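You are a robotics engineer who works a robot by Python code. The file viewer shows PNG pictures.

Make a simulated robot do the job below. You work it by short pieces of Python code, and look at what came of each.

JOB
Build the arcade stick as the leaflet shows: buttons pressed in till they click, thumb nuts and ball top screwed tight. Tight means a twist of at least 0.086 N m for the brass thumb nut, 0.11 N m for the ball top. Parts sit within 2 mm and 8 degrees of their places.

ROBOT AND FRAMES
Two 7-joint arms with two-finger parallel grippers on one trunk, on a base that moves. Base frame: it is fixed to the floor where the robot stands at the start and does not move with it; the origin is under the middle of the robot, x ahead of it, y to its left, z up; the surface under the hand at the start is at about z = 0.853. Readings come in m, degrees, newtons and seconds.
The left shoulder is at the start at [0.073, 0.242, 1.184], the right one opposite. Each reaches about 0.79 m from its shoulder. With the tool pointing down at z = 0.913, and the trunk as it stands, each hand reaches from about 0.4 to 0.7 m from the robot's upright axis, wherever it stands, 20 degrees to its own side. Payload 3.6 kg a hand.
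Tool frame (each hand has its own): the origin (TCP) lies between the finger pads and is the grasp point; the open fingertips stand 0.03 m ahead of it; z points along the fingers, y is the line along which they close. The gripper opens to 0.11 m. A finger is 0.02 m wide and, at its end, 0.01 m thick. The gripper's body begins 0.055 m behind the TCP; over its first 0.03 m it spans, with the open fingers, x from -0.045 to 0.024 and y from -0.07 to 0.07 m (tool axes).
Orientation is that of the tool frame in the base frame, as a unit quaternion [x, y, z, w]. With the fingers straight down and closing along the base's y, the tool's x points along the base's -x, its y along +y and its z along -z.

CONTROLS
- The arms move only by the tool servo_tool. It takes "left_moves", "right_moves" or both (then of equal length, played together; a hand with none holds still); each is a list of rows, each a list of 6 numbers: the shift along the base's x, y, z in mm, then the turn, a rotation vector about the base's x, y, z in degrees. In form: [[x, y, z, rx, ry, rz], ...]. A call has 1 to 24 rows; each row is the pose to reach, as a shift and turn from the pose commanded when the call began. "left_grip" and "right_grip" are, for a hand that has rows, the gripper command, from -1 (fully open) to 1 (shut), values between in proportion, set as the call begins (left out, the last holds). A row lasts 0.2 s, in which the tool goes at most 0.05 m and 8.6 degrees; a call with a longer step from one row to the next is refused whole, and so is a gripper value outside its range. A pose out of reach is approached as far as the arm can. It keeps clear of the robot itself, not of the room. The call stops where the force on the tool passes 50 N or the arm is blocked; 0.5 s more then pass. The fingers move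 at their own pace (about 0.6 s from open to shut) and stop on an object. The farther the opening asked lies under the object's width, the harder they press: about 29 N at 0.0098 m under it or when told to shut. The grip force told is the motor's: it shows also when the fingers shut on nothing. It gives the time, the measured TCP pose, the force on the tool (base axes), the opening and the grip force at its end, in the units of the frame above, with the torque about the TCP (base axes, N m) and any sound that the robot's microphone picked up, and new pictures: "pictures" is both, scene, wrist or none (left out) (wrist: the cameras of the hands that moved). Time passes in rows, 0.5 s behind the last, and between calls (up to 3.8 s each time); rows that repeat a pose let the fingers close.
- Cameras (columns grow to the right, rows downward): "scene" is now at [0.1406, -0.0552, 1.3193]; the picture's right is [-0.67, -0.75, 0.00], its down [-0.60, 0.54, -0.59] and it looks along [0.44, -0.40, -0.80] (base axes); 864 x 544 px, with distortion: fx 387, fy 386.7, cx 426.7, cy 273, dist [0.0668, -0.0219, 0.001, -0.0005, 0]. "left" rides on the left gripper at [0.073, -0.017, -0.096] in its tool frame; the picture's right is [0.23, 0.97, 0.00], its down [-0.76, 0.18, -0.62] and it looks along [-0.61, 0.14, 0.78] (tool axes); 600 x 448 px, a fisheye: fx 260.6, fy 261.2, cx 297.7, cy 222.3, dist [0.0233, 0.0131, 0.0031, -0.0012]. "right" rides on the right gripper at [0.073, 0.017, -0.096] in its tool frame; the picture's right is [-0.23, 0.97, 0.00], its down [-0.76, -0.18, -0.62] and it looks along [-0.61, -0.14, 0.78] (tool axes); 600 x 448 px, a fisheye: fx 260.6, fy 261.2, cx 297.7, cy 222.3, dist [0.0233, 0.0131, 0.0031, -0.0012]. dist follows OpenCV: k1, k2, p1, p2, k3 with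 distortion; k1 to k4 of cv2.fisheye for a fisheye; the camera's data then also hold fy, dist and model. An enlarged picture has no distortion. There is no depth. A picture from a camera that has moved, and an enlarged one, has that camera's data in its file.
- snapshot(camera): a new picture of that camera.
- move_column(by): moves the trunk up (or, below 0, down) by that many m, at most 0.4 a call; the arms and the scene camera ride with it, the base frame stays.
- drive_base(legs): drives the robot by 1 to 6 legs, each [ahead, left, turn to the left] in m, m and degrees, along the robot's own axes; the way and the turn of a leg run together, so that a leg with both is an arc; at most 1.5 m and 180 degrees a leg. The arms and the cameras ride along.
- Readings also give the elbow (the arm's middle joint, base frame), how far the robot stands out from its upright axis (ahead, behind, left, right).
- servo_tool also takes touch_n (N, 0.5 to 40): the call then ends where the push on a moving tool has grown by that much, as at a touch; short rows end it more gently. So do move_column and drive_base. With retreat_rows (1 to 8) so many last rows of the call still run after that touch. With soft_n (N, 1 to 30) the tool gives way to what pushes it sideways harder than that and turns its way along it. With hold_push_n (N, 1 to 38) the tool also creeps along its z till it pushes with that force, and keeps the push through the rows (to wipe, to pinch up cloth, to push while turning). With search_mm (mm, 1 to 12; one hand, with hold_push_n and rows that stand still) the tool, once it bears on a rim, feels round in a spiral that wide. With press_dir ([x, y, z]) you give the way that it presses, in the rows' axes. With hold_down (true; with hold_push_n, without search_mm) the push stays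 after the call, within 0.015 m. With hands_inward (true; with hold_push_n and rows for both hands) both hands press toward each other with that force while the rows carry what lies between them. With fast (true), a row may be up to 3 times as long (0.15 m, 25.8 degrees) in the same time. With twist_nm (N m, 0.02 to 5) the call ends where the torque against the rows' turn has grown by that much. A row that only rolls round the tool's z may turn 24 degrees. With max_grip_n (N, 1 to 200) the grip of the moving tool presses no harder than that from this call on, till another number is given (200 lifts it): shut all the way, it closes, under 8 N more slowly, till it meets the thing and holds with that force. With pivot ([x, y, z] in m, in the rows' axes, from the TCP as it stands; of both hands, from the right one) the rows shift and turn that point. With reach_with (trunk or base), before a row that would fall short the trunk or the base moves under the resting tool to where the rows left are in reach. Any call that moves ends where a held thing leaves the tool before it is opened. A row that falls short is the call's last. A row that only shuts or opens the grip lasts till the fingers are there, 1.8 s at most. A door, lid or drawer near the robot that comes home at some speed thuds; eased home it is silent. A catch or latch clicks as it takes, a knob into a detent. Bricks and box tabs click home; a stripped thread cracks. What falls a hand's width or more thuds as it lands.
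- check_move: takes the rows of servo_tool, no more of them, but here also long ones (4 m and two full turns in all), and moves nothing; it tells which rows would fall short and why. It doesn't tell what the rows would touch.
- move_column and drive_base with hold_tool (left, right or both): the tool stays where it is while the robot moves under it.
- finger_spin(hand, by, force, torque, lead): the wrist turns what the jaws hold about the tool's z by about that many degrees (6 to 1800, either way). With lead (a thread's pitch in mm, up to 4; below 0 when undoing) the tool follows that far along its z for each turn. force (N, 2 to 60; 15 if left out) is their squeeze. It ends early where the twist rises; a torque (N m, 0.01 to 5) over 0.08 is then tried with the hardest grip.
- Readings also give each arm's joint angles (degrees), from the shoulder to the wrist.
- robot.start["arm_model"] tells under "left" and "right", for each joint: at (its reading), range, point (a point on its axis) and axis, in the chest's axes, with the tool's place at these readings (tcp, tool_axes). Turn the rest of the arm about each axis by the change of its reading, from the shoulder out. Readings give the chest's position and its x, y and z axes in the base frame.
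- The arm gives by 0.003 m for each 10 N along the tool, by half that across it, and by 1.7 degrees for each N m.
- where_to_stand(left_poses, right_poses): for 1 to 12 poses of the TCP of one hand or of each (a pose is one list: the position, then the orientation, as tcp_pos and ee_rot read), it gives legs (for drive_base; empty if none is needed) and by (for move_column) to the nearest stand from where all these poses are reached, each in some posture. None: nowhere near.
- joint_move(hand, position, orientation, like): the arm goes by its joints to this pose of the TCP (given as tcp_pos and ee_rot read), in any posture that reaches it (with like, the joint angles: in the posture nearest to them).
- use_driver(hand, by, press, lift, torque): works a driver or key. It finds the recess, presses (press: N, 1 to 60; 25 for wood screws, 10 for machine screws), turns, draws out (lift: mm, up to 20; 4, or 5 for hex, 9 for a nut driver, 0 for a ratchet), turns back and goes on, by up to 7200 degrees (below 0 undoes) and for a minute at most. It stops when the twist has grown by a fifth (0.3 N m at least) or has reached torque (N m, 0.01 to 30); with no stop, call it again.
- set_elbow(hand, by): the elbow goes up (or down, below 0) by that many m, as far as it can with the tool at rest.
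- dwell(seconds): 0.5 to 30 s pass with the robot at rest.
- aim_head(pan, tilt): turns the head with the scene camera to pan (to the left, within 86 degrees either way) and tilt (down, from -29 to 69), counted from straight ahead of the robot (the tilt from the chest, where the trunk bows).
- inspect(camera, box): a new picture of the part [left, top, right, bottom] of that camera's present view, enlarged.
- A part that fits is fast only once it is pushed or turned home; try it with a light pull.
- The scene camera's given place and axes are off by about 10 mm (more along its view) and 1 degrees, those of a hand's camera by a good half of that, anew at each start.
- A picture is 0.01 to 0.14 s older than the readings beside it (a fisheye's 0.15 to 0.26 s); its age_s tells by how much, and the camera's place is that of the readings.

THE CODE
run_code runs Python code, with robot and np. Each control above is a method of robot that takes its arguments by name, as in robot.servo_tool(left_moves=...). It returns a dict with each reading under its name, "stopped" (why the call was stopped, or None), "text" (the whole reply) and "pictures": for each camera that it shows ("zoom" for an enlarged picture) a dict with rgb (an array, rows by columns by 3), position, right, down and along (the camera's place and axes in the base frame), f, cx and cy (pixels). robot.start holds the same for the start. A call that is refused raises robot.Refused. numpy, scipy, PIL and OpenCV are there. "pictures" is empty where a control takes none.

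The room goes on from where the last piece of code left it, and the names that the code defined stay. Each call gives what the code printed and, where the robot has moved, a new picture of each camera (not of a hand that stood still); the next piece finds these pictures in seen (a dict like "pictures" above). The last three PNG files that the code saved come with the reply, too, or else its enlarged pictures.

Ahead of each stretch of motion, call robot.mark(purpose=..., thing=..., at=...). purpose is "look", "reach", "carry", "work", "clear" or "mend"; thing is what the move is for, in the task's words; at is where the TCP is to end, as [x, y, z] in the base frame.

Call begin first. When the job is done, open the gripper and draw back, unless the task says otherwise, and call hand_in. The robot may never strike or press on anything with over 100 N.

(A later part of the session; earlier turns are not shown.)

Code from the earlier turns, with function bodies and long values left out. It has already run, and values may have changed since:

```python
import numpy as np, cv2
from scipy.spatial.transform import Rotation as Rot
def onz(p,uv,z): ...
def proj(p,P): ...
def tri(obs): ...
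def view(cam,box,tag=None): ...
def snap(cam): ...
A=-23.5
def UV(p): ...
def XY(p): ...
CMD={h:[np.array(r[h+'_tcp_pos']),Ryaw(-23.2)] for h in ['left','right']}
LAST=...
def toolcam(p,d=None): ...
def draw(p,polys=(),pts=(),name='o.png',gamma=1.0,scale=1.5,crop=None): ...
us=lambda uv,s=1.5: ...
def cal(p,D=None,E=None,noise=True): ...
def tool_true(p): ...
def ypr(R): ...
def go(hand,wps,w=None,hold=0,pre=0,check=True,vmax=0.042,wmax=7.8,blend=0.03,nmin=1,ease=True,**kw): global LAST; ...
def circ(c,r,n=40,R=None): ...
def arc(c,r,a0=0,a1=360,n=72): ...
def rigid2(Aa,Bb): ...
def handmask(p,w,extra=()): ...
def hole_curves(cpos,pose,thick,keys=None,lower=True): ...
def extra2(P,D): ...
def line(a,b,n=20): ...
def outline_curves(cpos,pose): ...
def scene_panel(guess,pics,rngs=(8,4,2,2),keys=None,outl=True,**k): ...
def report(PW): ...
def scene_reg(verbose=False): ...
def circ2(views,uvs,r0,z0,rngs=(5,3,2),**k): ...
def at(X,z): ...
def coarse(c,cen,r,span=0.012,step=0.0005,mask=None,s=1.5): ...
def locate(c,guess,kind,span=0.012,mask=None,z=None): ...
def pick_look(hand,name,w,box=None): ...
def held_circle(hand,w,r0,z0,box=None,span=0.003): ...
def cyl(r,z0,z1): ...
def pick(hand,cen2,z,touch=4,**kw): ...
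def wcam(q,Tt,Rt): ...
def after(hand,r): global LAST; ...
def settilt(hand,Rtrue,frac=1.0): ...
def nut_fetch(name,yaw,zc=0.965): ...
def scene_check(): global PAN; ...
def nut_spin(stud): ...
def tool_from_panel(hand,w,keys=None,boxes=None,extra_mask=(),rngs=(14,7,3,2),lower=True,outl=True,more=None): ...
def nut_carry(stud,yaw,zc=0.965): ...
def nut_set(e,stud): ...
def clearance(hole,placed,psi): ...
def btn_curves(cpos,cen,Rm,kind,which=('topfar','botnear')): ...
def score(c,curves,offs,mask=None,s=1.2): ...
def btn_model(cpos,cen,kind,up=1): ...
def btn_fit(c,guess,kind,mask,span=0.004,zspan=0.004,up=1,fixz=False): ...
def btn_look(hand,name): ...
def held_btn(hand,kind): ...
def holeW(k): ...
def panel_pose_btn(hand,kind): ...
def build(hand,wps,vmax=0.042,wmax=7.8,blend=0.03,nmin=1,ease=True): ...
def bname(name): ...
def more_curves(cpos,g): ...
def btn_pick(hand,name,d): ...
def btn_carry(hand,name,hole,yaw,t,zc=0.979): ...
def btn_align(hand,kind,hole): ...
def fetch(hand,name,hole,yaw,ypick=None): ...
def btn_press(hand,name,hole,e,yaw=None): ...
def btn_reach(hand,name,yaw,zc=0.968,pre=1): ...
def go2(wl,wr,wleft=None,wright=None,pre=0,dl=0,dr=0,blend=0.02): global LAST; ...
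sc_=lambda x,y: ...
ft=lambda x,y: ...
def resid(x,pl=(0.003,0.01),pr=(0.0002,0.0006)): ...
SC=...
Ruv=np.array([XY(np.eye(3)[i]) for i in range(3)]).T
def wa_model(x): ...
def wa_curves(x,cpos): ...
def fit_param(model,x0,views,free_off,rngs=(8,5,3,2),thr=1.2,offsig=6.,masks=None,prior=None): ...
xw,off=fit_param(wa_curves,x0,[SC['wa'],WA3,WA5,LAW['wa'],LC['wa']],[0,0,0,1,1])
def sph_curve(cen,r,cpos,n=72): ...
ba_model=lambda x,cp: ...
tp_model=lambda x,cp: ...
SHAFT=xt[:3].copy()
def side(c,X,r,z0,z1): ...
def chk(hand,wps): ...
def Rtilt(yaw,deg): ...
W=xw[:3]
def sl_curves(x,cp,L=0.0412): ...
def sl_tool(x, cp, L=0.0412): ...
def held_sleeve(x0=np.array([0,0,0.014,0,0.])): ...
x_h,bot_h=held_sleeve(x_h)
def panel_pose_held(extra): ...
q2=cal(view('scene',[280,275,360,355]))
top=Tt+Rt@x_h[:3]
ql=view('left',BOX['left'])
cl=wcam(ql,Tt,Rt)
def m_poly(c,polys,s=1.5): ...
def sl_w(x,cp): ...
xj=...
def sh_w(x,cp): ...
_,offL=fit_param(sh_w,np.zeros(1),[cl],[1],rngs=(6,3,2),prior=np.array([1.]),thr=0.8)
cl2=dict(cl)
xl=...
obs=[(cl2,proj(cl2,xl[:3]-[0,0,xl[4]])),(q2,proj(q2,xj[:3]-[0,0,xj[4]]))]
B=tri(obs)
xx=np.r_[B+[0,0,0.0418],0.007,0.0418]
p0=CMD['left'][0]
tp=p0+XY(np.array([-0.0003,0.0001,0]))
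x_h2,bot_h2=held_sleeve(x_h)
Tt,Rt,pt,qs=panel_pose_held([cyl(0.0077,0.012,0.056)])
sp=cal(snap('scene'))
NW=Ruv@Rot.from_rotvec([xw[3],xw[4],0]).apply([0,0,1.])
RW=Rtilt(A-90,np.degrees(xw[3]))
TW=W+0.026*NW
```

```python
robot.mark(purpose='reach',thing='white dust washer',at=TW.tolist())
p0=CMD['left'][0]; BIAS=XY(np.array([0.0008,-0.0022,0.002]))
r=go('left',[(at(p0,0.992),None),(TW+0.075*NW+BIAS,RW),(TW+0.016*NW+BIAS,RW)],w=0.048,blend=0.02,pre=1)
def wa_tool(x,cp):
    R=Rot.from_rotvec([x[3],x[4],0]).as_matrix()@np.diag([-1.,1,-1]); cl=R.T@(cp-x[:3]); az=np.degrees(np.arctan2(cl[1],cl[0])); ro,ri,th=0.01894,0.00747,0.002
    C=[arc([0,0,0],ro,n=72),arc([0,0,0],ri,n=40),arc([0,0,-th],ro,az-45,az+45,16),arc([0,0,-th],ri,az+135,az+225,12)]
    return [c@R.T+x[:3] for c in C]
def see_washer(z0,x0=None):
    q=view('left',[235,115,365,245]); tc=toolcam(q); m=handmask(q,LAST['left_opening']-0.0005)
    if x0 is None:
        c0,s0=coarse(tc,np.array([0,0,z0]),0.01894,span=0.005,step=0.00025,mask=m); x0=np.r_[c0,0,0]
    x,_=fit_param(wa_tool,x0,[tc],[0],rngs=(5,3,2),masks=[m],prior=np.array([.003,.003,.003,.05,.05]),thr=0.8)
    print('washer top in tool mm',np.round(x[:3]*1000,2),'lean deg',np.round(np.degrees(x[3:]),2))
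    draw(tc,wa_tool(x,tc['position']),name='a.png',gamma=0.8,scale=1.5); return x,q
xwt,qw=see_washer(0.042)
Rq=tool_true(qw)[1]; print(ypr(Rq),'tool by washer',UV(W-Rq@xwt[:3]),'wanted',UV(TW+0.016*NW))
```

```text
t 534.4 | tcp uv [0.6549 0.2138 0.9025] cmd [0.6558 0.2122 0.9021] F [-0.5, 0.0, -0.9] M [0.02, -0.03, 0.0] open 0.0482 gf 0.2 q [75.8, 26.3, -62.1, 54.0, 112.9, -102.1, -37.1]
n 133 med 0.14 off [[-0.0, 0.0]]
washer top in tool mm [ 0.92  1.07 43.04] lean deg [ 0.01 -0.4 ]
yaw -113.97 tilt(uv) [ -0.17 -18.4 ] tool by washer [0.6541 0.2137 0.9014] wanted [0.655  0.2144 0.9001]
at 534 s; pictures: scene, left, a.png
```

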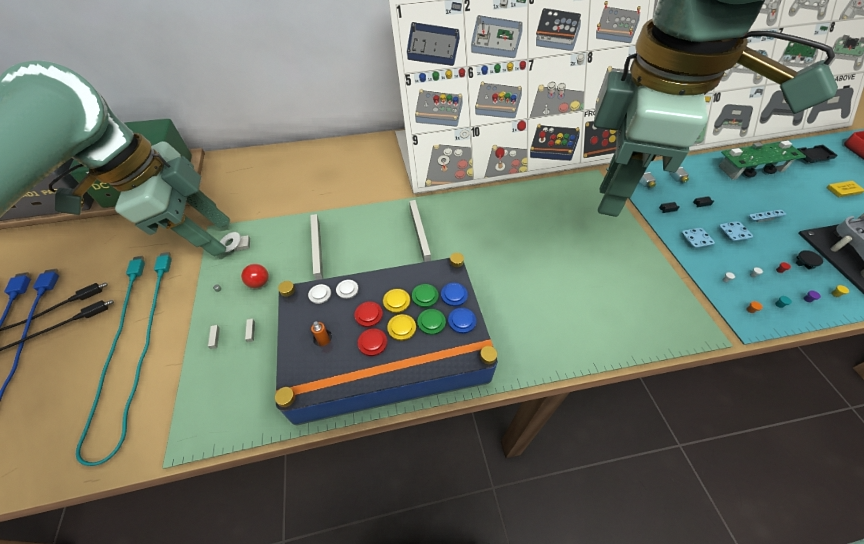

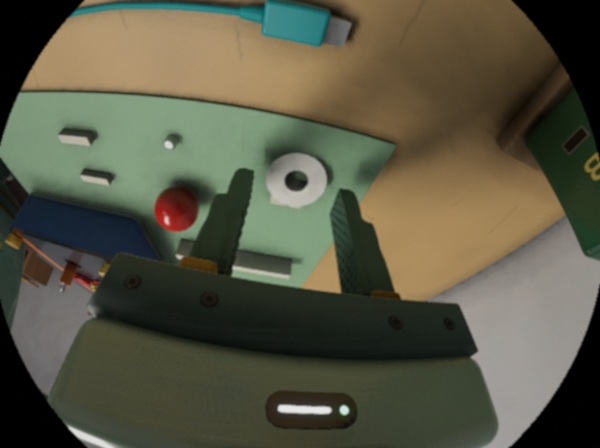

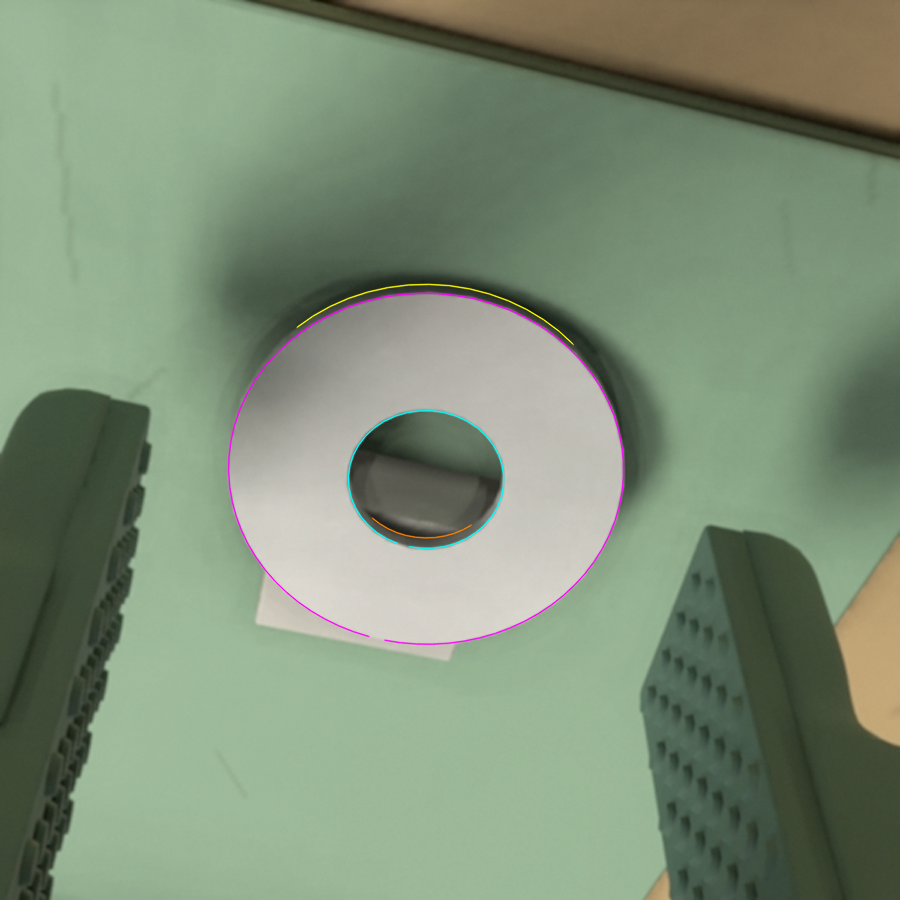

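```python
p0=CMD['left'][0]
r=go('left',[(p0+RW@[0.0007,0.00105,0.003],None),(p0+RW@[0.0007,0.00105,0.0175],None)],touch_n=3,vmax=0.005,blend=0.001,ease=False)
print(r['stopped'])
xwt,qw=see_washer(0.026)
assert abs(xwt[1])<0.0015 and abs(xwt[0])<0.002 and 0.023<xwt[2]<0.027
r=go('left',[(CMD['left'][0],None)],w=0.0,max_grip_n=15)
xwt,qw=see_washer(0.026,xwt)
```

```text
t 535.6 | tcp uv [0.6565 0.2067 0.8865] cmd [0.6569 0.2072 0.8853] F [0.4, -0.2, -0.2] M [-0.02, -0.04, 0.01] open 0.0482 gf 0.1 q [74.6, 24.6, -62.0, 51.6, 110.9, -99.9, -39.3]
None
n 137 med 0.17 off [[-0.0, -0.0]]
washer top in tool mm [ 0.66  0.41 27.35] lean deg [-0.05 -0.41]
Traceback (most recent call last):
  File "code129", line 5, in <module>
    assert abs(xwt[1])<0.0015 and abs(xwt[0])<0.002 and 0.023<xwt[2]<0.027
           ^^^^^^^^^^^^^^^^^^^^^^^^^^^^^^^^^^^^^^^^^^^^^^^^^^^^^^^^^^^^^^^
AssertionError
at 536 s; pictures: scene, left, a.png
```

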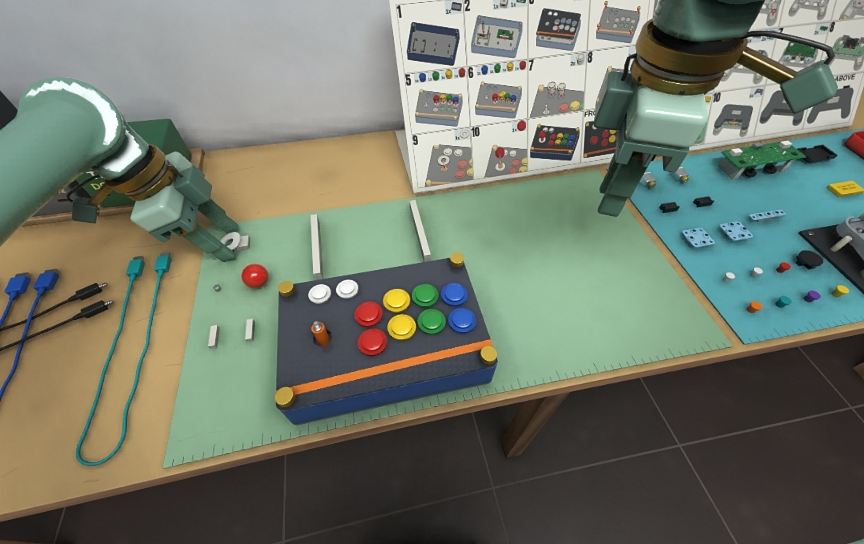

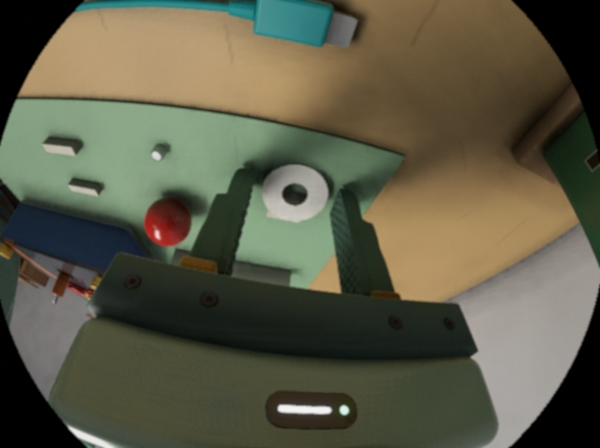

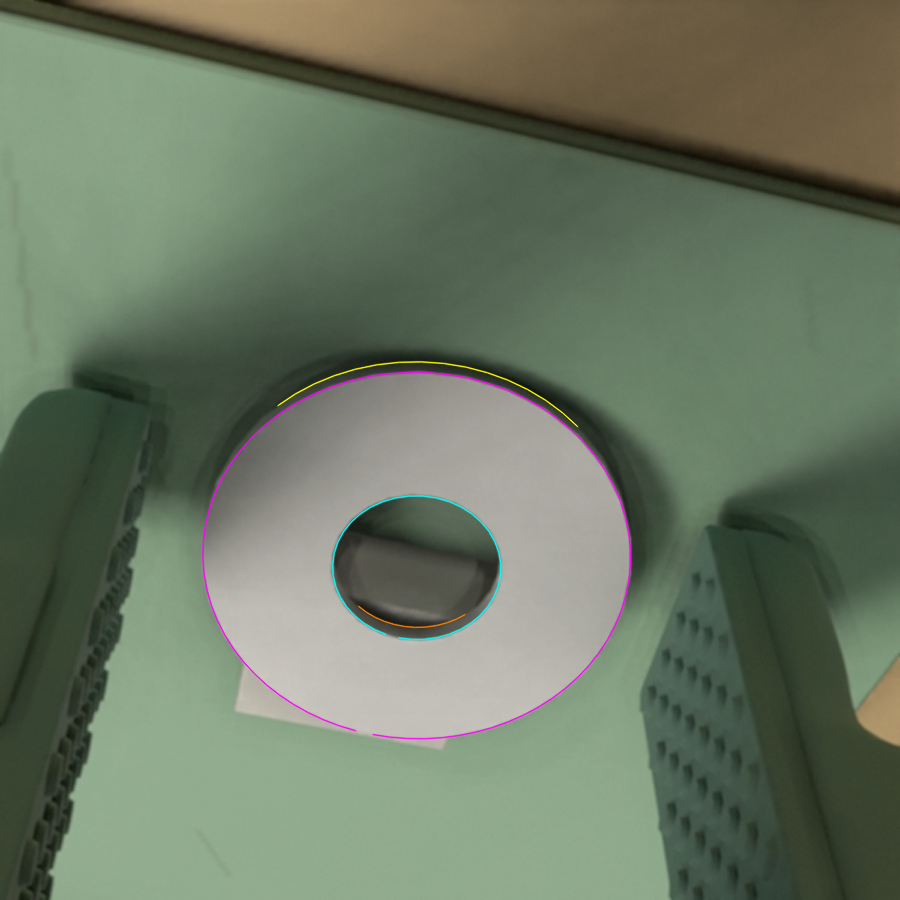

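```python
p0=CMD['left'][0]; pe=p0+RW@[0.0003,0.0003,0.0021]
r=go('left',[(pe,None)],touch_n=3,vmax=0.005,ease=False)
if r['stopped']: CMD['left'][0]=p0+RW@[0.0003,0.0003,0.0015]
xwt,qw=see_washer(0.026)
assert abs(xwt[1])<0.0015 and abs(xwt[0])<0.002 and 0.023<xwt[2]<0.0268
r=go('left',[(CMD['left'][0],None)],w=0.0,max_grip_n=15)
xwt,qw=see_washer(0.026,xwt)
```

```text
t 536.6 | tcp uv [0.6571 0.2095 0.8853] cmd [0.6572 0.2068 0.8853] F [-0.1, 0.1, -0.7] M [0.01, -0.01, 0.03] open 0.0482 gf 0.1 q [74.5, 24.8, -62.0, 51.9, 110.9, -99.9, -39.3]
     ["stopped in row 1 (left hand): the force on the tool changed by as much as was asked; the commanded pose now lies on the row's line, as far along as the tool got"]
n 135 med 0.16 off [[-0.0, -0.0]]
washer top in tool mm [-0.16  0.44 25.52] lean deg [ 0.   -0.56]
t 537.3 | tcp uv [0.6575 0.2095 0.8849] cmd [0.6572 0.207  0.8838] F [-0.6, -0.2, 0.0] M [-0.02, 0.01, 0.02] open 0.0372 gf 12.3 q [74.5, 24.7, -61.9, 51.5, 110.9, -100.0, -39.4]
    None ['left_mean force: [-0.04, -0.13, 0.69]', 'right_mean force: [0.19, 0.12, 0.36]']
n 121 med 0.18 off [[-0.0, -0.0]]
washer top in tool mm [-0.12 -0.06 25.4 ] lean deg [ 0.1  -0.69]
at 537 s; pictures: scene, left, a.png
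```

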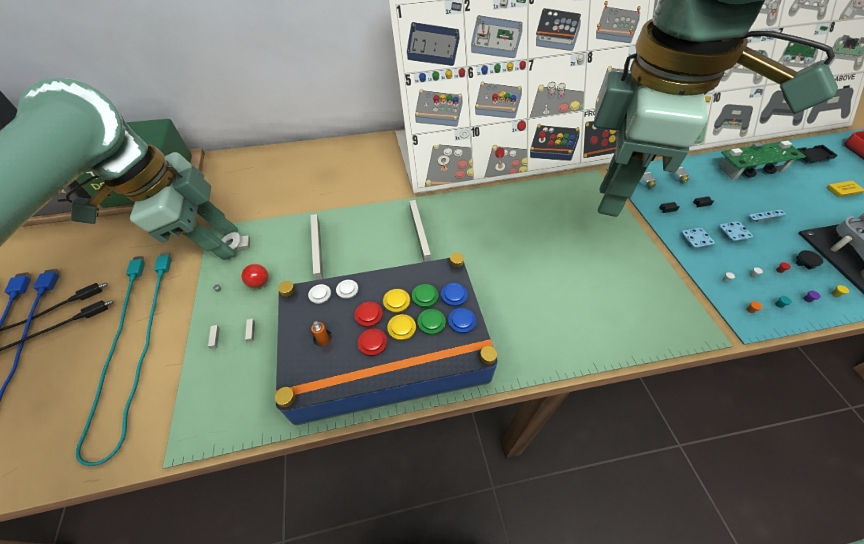

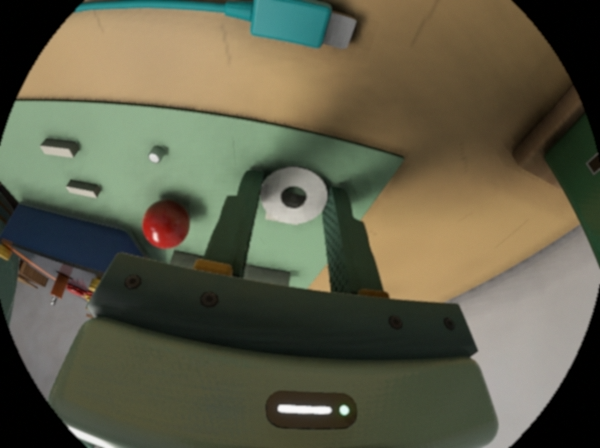

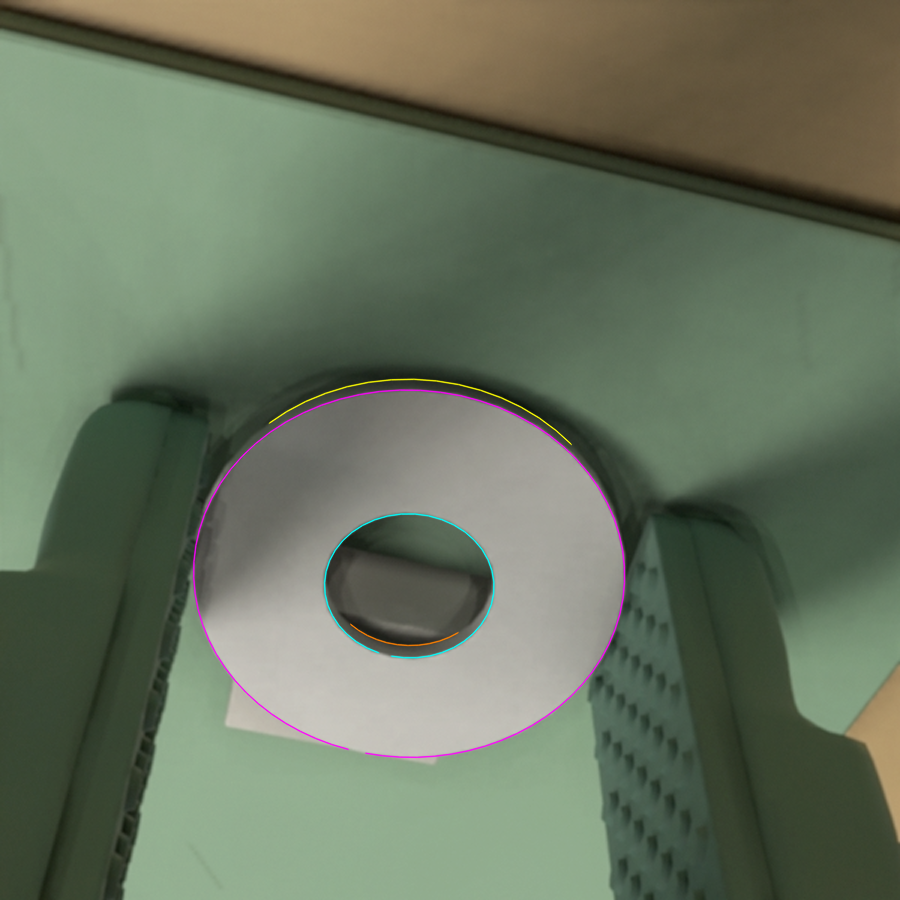

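```python
robot.mark(purpose='carry',thing='white dust washer',at=at(SHAFT,0.936).tolist())
p0=CMD['left'][0]; aim=SHAFT+XY(np.array([-0.0002,-0.0016,0]))
r=go('left',[(at(p0,0.93),None),(at(p0+(aim-p0)*0.25,0.992),A-95),(at(aim,0.992),A-110),(at(aim,0.974),A-110)],blend=0.03)
xwt,qw=see_washer(0.026,xwt)
DONE=['washer']
Tt,Rt,pt,qs=panel_pose_held([cyl(0.0197,0.024,0.029)])
print('shaft - washer top',np.round(UV(SHAFT-(Tt+Rt@xwt[:3]))*1000,2))
scene_reg(); q2=cal(view('scene',[280,285,360,365]))
Rw_=Rt@Rot.from_rotvec([xwt[3],xwt[4],0]).as_matrix()
draw(q2,[C@Rt.T+Tt for C in wa_tool(xwt,Rt.T@(q2['position']-Tt))]+[circ(SHAFT,0.002),circ(at(SHAFT,0.931),0.007)],name='c.png',gamma=0.9,scale=1.5)
```

```text
t 540.4 | tcp uv [0.4336 0.0616 0.9742] cmd [0.4331 0.0594 0.974 ] F [0.0, 0.1, 0.2] M [0.01, 0.01, 0.01] open 0.0371 gf 14.7 q [89.3, 24.5, -84.4, 114.3, 122.4, -117.0, 17.9]
n 121 med 0.18 off [[-0.0, -0.0]]
washer top in tool mm [-0.07 -0.09 25.16] lean deg [ 0.12 -0.59]
  fit n 581 med px 0.43
tool [0.4335 0.0612 0.9741] yaw -133.76 tilt(uv) [-0.19  0.37] | off cmd mm [0.38 1.78 0.1 ] | given yaw -133.66 tilt(uv) [0.06 0.34]
shaft - washer top [ 0.01 -0.31 -8.75]
  scene reg n 34 [-0.01 -0.03 -0.34] [-0.003  0.014  0.03 ]
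at 540 s; pictures: scene, left, a.png, b.png, c.png
```

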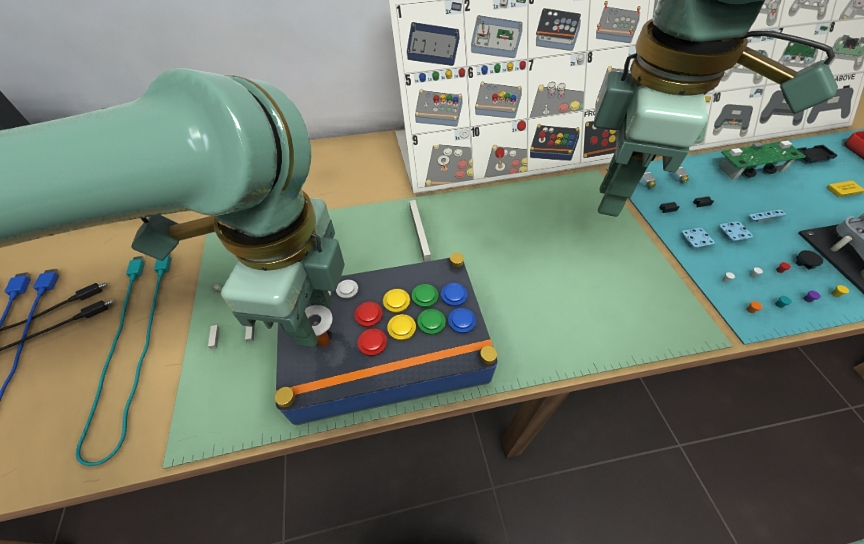

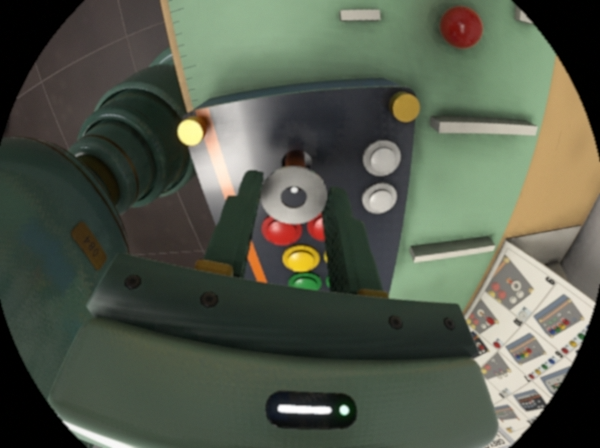

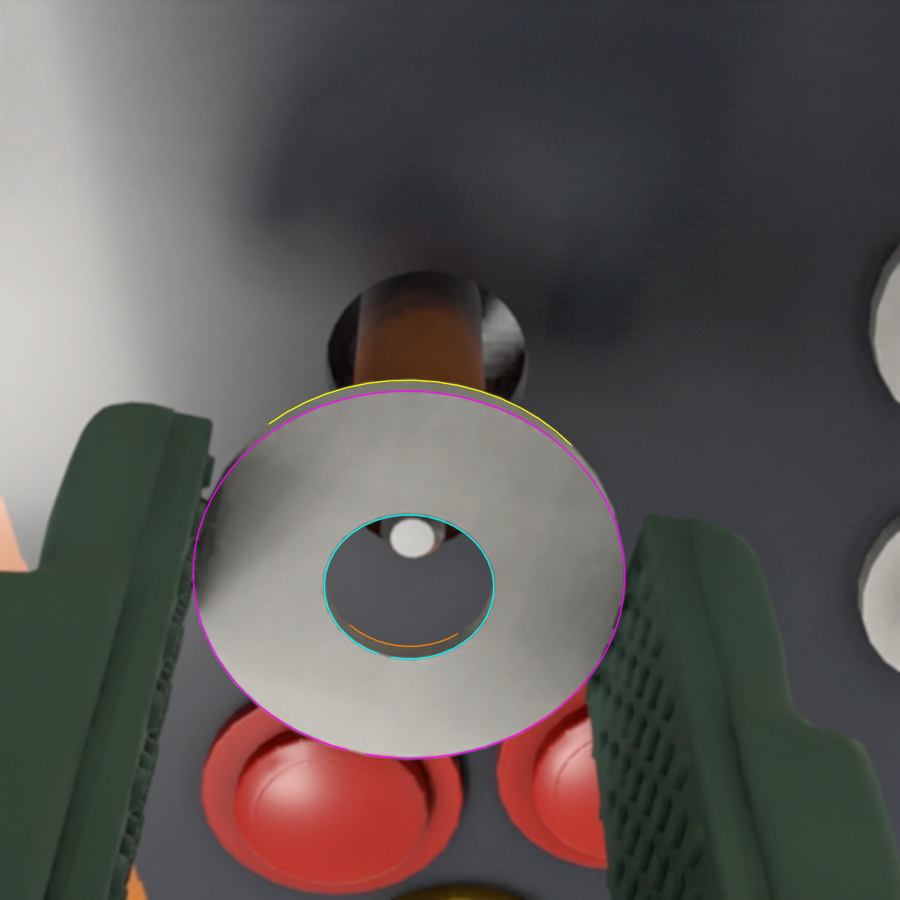

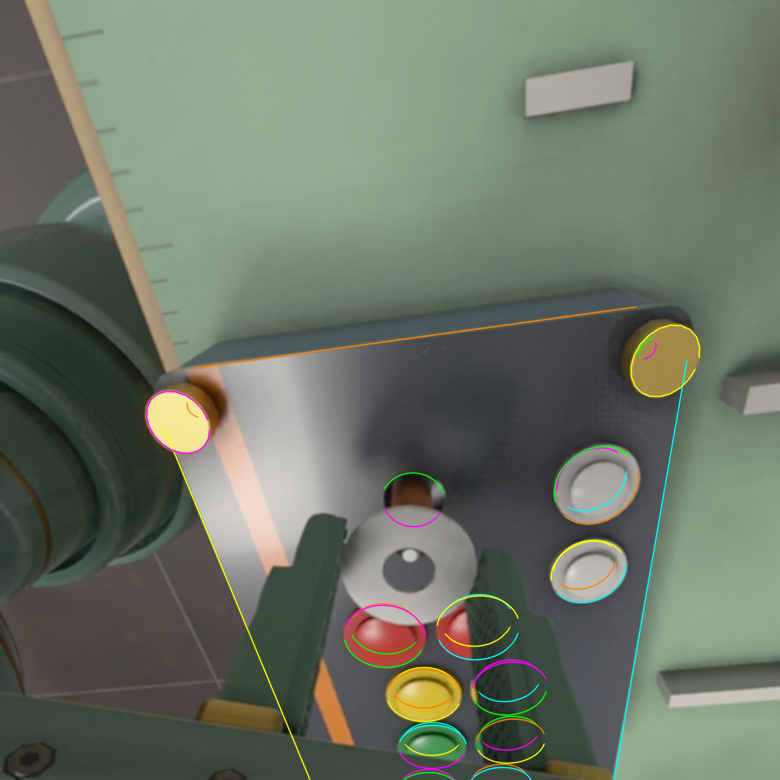

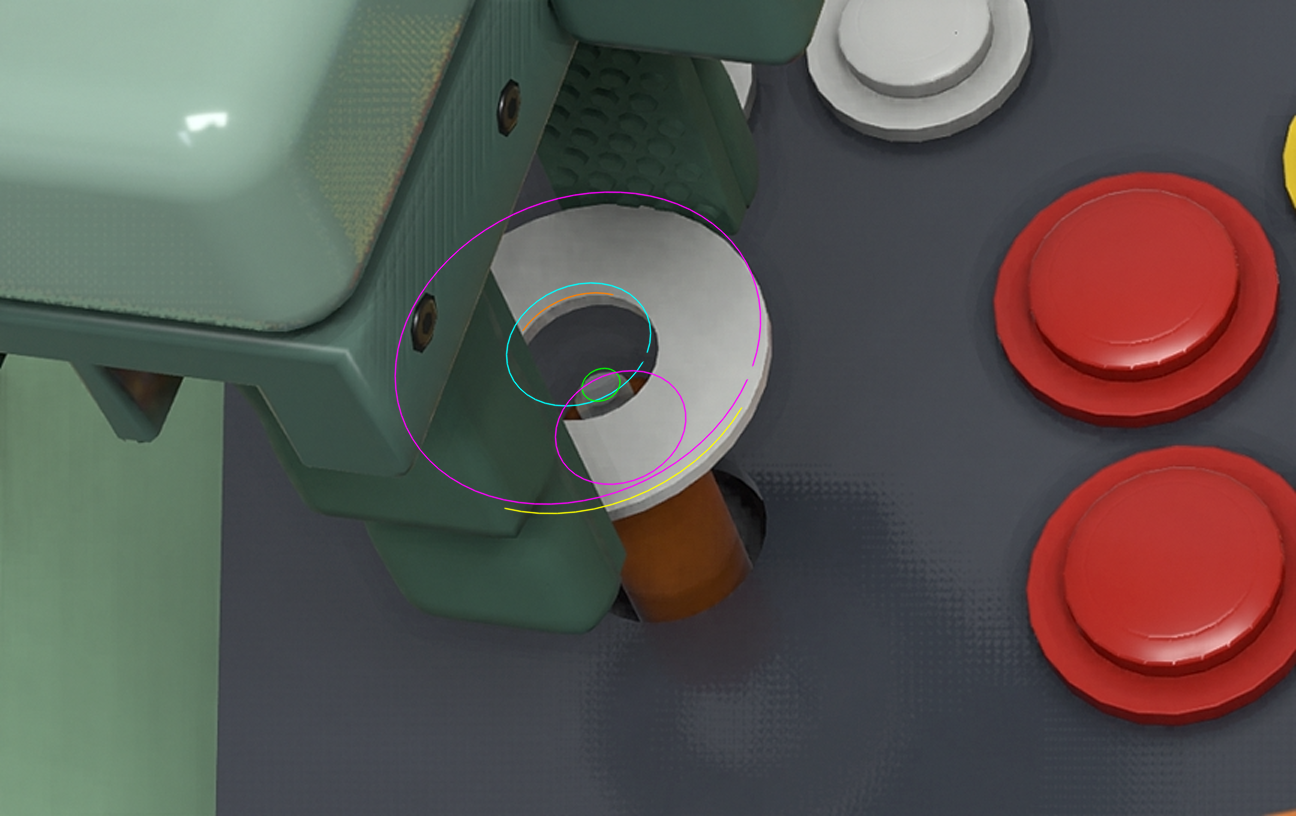

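```python
cl=wcam(qw,Tt,Rt); ml=handmask(qw,0.0366)
# register the hand picture on the shaft's tip
_,offL=fit_param(lambda x,cp:[arc(SHAFT,0.00199,n=36)],np.zeros(1),[cl],[1],rngs=(6,3,2),prior=np.array([1.]))
cl2=dict(cl);cl2['cx']+=offL[0,0];cl2['cy']+=offL[0,1]
def wa_w(x,cp):
    d=cp-x[:3]; az=np.degrees(np.arctan2(d[1],d[0])); ro,ri,th=0.01894,0.00747,0.002
    return [arc(x[:3],ro,n=72),arc(x[:3],ri,n=40),arc(x[:3]-[0,0,th],ro,az-45,az+45,16),arc(x[:3]-[0,0,th],ri,az+135,az+225,12)]
ms=m_poly(q2,[[(505,230),(560,190),(800,190),(800,480),(620,540),(570,410)]])
w0=Tt+Rt@xwt[:3]
xs_,_=fit_param(wa_w,w0+[0,0,-0.002],[q2],[0],rngs=(8,4,2),masks=[ms],prior=np.array([.002]*3))
Wt=tri([(cl2,proj(cl,w0)),(q2,proj(q2,xs_))]); print('scene only',UV(xs_),'both',UV(Wt),[np.round(proj(c,Wt)-uv,1) for c,uv in [(cl2,proj(cl,w0)),(q2,proj(q2,xs_))]])
print('shaft - washer',np.round(UV(SHAFT-Wt)*1000,2),'washer in tool',np.round(Rt.T@(Wt-Tt)*1000,2))
# sleeve sides
def slv_side(x,cp): return side({'position':cp},np.r_[x[:2],0],0.007,0.902,0.915)
ms2=m_poly(q2,[[(622,530),(715,470),(770,560),(640,630)]])
xsl,_=fit_param(slv_side,SHAFT[:2].copy(),[cl2,q2],[0,0],rngs=(5,3,2),masks=[m_poly(qw,[[(340,285),(500,285),(500,380),(340,380)]]),ms2],thr=0.6)
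print('sleeve - shaft',np.round(UV(np.r_[xsl-SHAFT[:2],0])*1000,2))
draw(q2,wa_w(Wt,q2['position'])+slv_side(xsl,q2['position']),name='c.png',gamma=0.9,scale=3,crop=[280,100,580,450])
draw(cl2,wa_w(Wt,cl['position'])+slv_side(xsl,cl['position'])+[circ(SHAFT,0.002)],name='a.png',gamma=0.6,scale=1.8)
```

```text
n 39 med 0.27 off [[0.5, -1.4]]
n 89 med 0.17 off [[-0.0, -0.0]]
scene only [0.4321 0.0608 0.9482] both [0.4328 0.0607 0.9476] [array([-2.6, -2.1]), array([ 1.5, -2.5])]
shaft - washer [ 0.55  0.37 -7.44] washer in tool [-0.9  -0.35 26.46]
n 41 med 0.07 off [[-0.0, -0.0], [0.0, -0.0]]
sleeve - shaft [0.06 0.19 0.  ]
at 540 s; pictures: c.png, a.png
```

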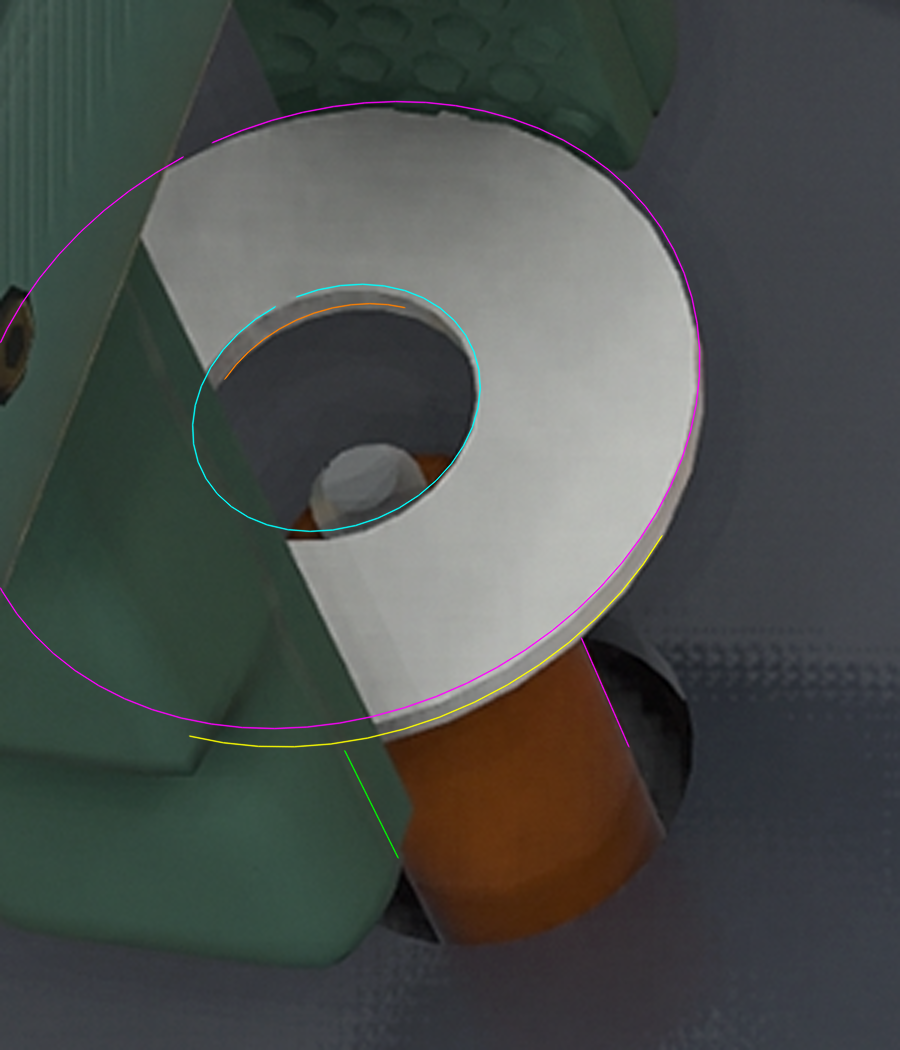

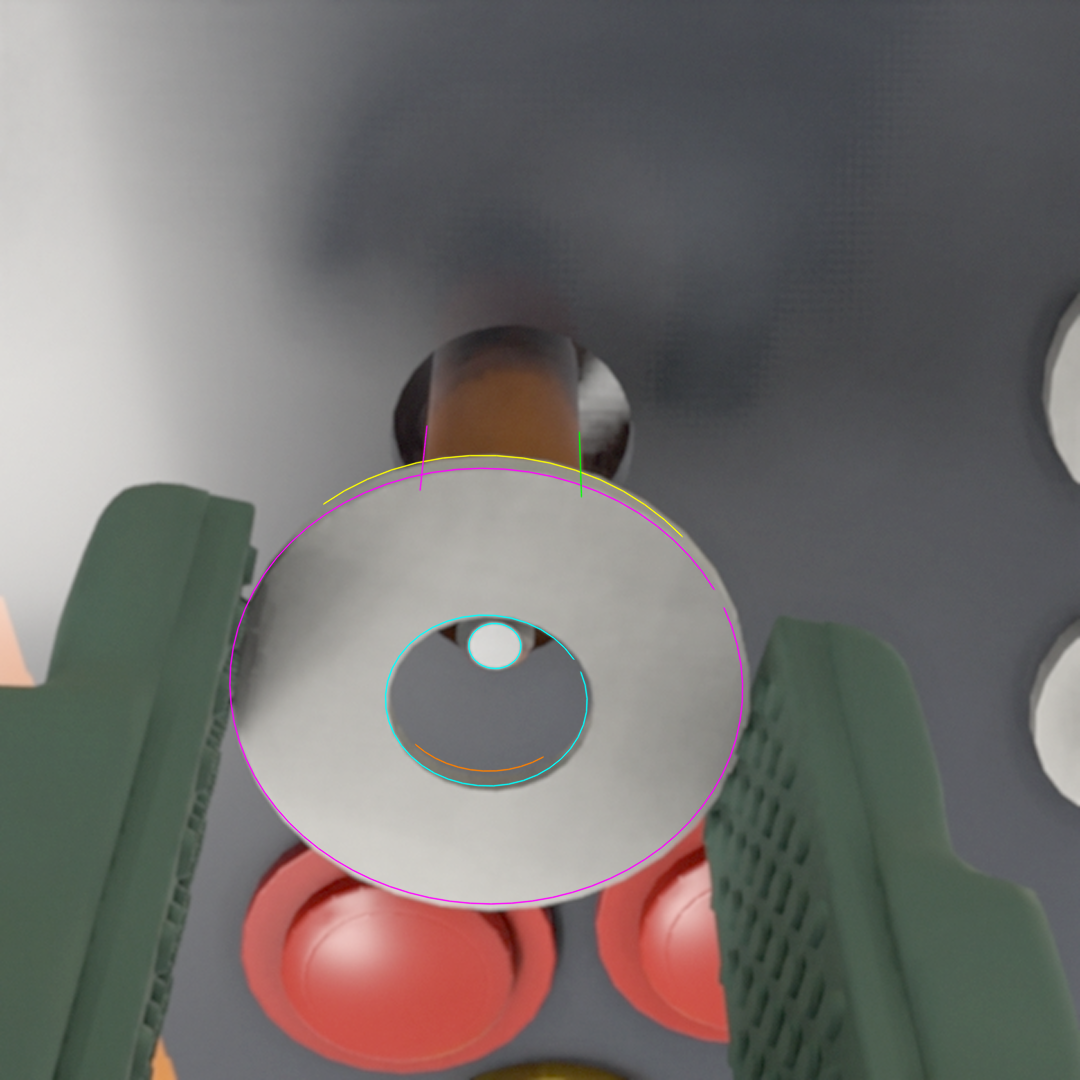

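```python
print(proj(q2,SHAFT),us((360,478),3)+[280,100],proj(SC['sh'],SHAFT),us((577,299)))
draw(q2,[circ(SHAFT,0.002),circ(SHAFT-[0,0,0.0012],0.003),circ(holeW('stick'),0.011)],name='c.png',gamma=0.8,scale=5,crop=[350,210,530,430])
print(np.round(UV(cl['position']),4),np.round(UV(q2['position']),4))
for z in (0.947,0.948,0.949):
    a=onz(cl2,proj(cl,w0),z); b=onz(q2,proj(q2,xs_),z); print(z,np.round(UV(SHAFT-a)*1000,2),np.round(UV(SHAFT-b)*1000,2))
```

```text
[400.2169 255.9834] [399.6667 259.    ] [382.0503 197.4736] [384.5    199.1667]
[0.4463 0.14   1.0737] [ 0.2011 -0.0158  1.3106]
0.947 [ 0.31  1.13 -6.81] [ 0.55 -0.01 -6.81]
0.948 [ 0.21  0.5  -7.81] [ 1.19  0.2  -7.81]
0.949 [ 0.1  -0.13 -8.81] [ 1.82  0.41 -8.81]
at 540 s; pictures: c.png
```

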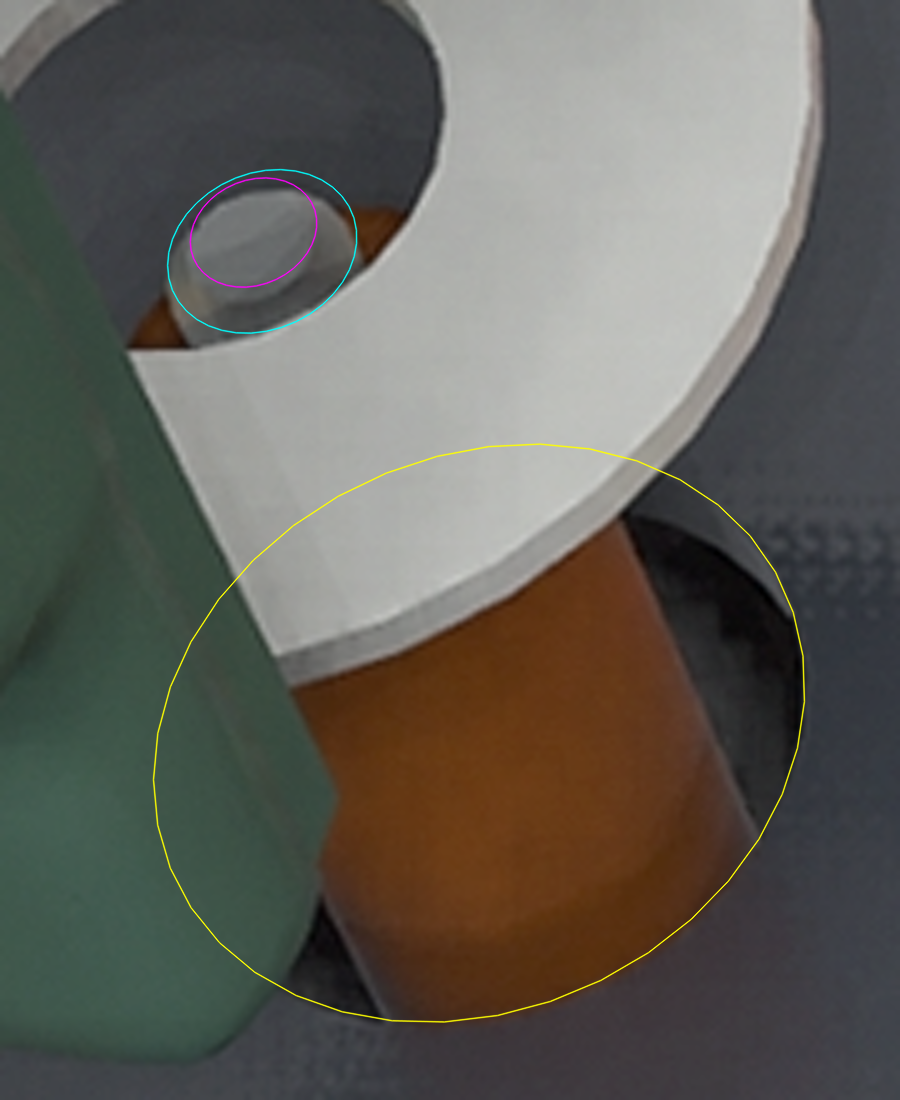

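```python
robot.mark(purpose='work',thing='white dust washer',at=at(SHAFT,0.936).tolist())
p0=CMD['left'][0]; tp=p0+XY(np.array([0.0003,0.0002,0]))
r=go('left',[(tp+[0,0,-0.001],None),(at(tp,0.934),None)],touch_n=3,vmax=0.004,blend=0.0005,ease=False)
xwt2,qw=see_washer(0.026,xwt)
Tt,Rt,pt,qs=panel_pose_held([cyl(0.0197,0.024,0.029)])
print('washer top',UV(Tt+Rt@xwt2[:3]))
```

```text
t 542.1 | tcp uv [0.4318 0.0606 0.9595] cmd [0.4334 0.0596 0.9595] F [-0.6, 0.1, -0.2] M [0.0, 0.0, 0.02] open 0.0371 gf 14.5 q [86.5, 24.5, -84.2, 114.2, 119.8, -117.3, 17.7]
     ["stopped in row 6 (left hand): the force on the tool changed by as much as was asked; the commanded pose now lies on the row's line, as far along as the tool got"]
n 116 med 0.16 off [[0.0, -0.0]]
washer top in tool mm [-0.2  -0.12 24.7 ] lean deg [-1.8   0.79]
  fit n 533 med px 0.48
tool [0.4326 0.0616 0.9582] yaw -133.79 tilt(uv) [-0.22  0.32] | off cmd mm [-0.88  1.99 -1.29] | given yaw -133.67 tilt(uv) [-0.04  0.3 ]
washer top [0.4323 0.0616 0.9335]
at 542 s; pictures: scene, left, a.png, b.png
```

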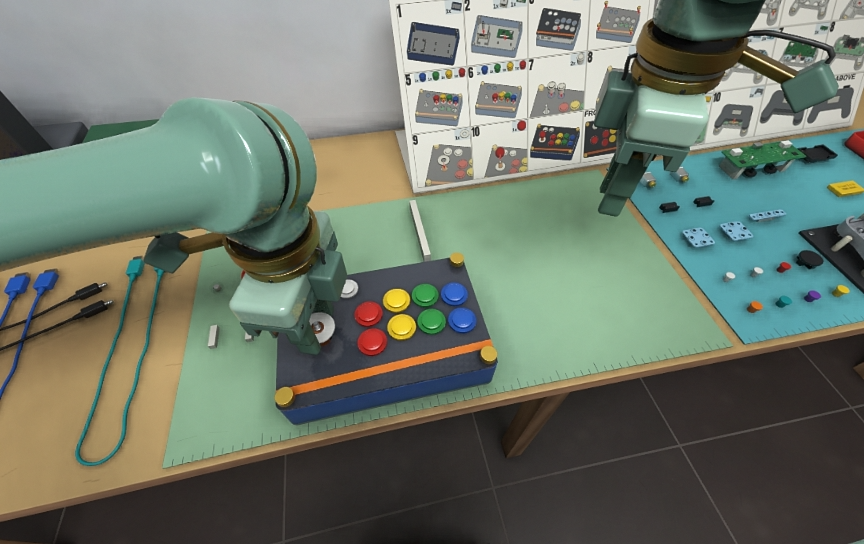

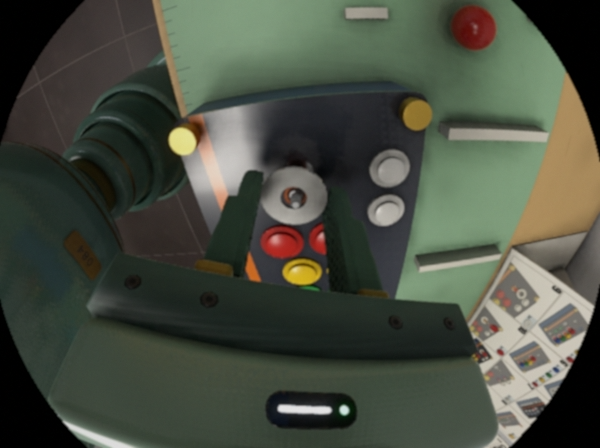

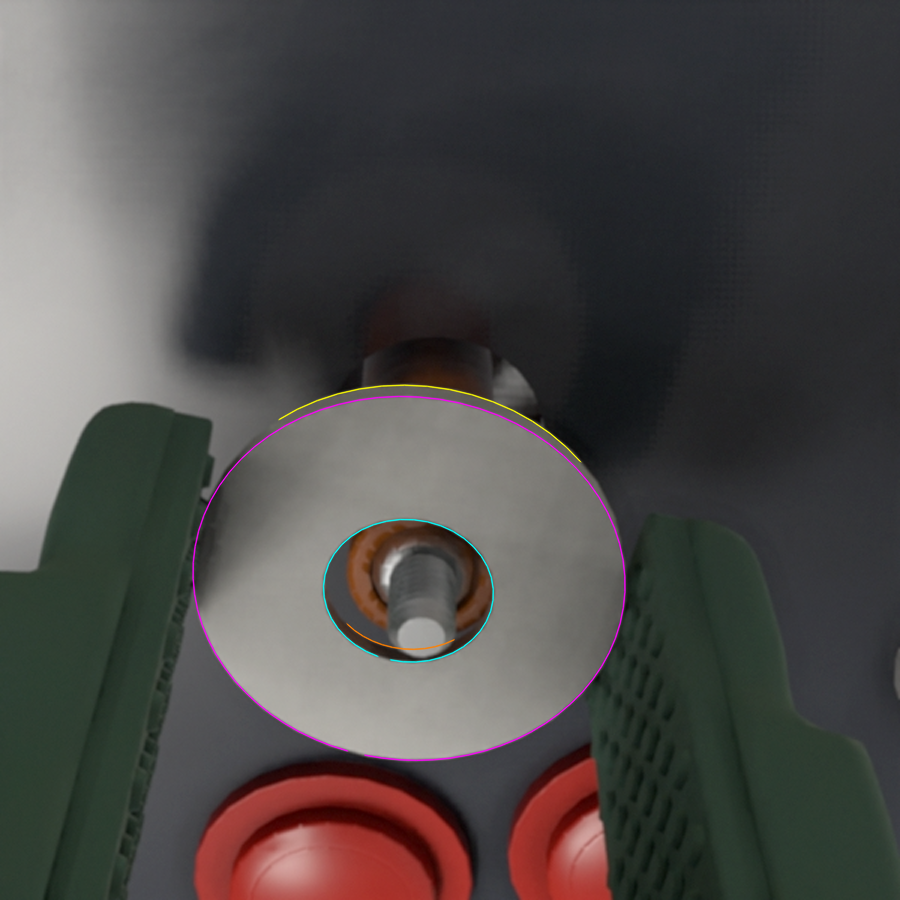

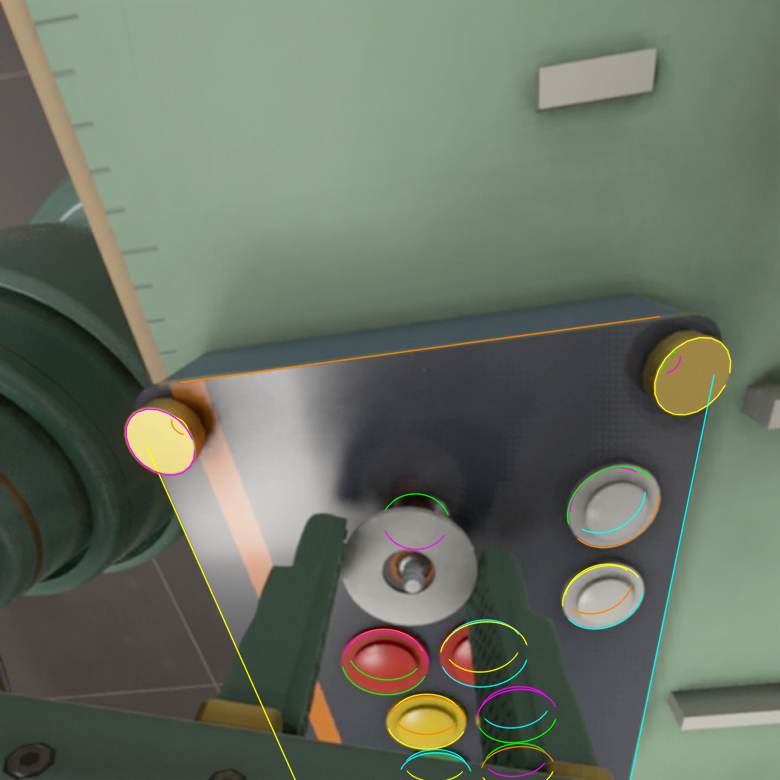

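```python
tc=toolcam(qw)
def inside_hole(q,x):
    m=np.zeros(q['rgb'].shape[:2],np.uint8); m2=m.copy(); t_=toolcam(q)
    cv2.fillPoly(m,[np.round(proj(t_,circ(x[:3],0.0071))).astype(np.int32)],1); cv2.fillPoly(m2,[np.round(proj(t_,circ(x[:3]+[0,0,0.002],0.0071))).astype(np.int32)],1); return m&m2
mh=inside_hole(qw,xwt2)
for zs in (0.0268,0.0275):
    g0=onz(tc,us((425,573)),zs)
    xs2,_=fit_param(lambda x,cp:[arc(np.r_[x,zs],0.007,n=72)],g0[:2],[tc],[0],rngs=(4,2),masks=[mh],thr=0.8)
    print(zs,'sleeve top in tool',np.round(xs2*1000,2),'-> shift uv mm',np.round(UV(Rt@np.r_[xs2-xwt2[:2],0])*1000,2))
tipt=onz(tc,us((421,637)),0.0268-0.0092); print('tip',np.round(tipt*1000,2))
draw(tc,[circ(np.r_[xs2,zs],0.007),circ(np.r_[xs2,zs],0.0049),circ(xwt2[:3]+[0,0,0.002],0.00747),circ(tipt,0.002)],name='a.png',gamma=0.6,scale=5,crop=[190,310,370,480])
scene_reg(); q2=cal(view('scene',[290,300,350,355])); draw(q2,name='c.png',gamma=0.9,scale=1.5)
```

```text
n 18 med 0.15 off [[0.0, 0.0]]
0.0268 sleeve top in tool [0.74 1.25] -> shift uv mm [ 1.61  0.4  -0.  ]
n 18 med 0.13 off [[0.0, 0.0]]
0.0275 sleeve top in tool [0.28 1.31] -> shift uv mm [ 1.5  -0.05 -0.01]
tip [ 0.24  1.04 17.6 ]
  scene reg n 34 [ 0.   -0.   -0.31] [0.    0.011 0.02 ]
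at 542 s; pictures: a.png, c.png
```

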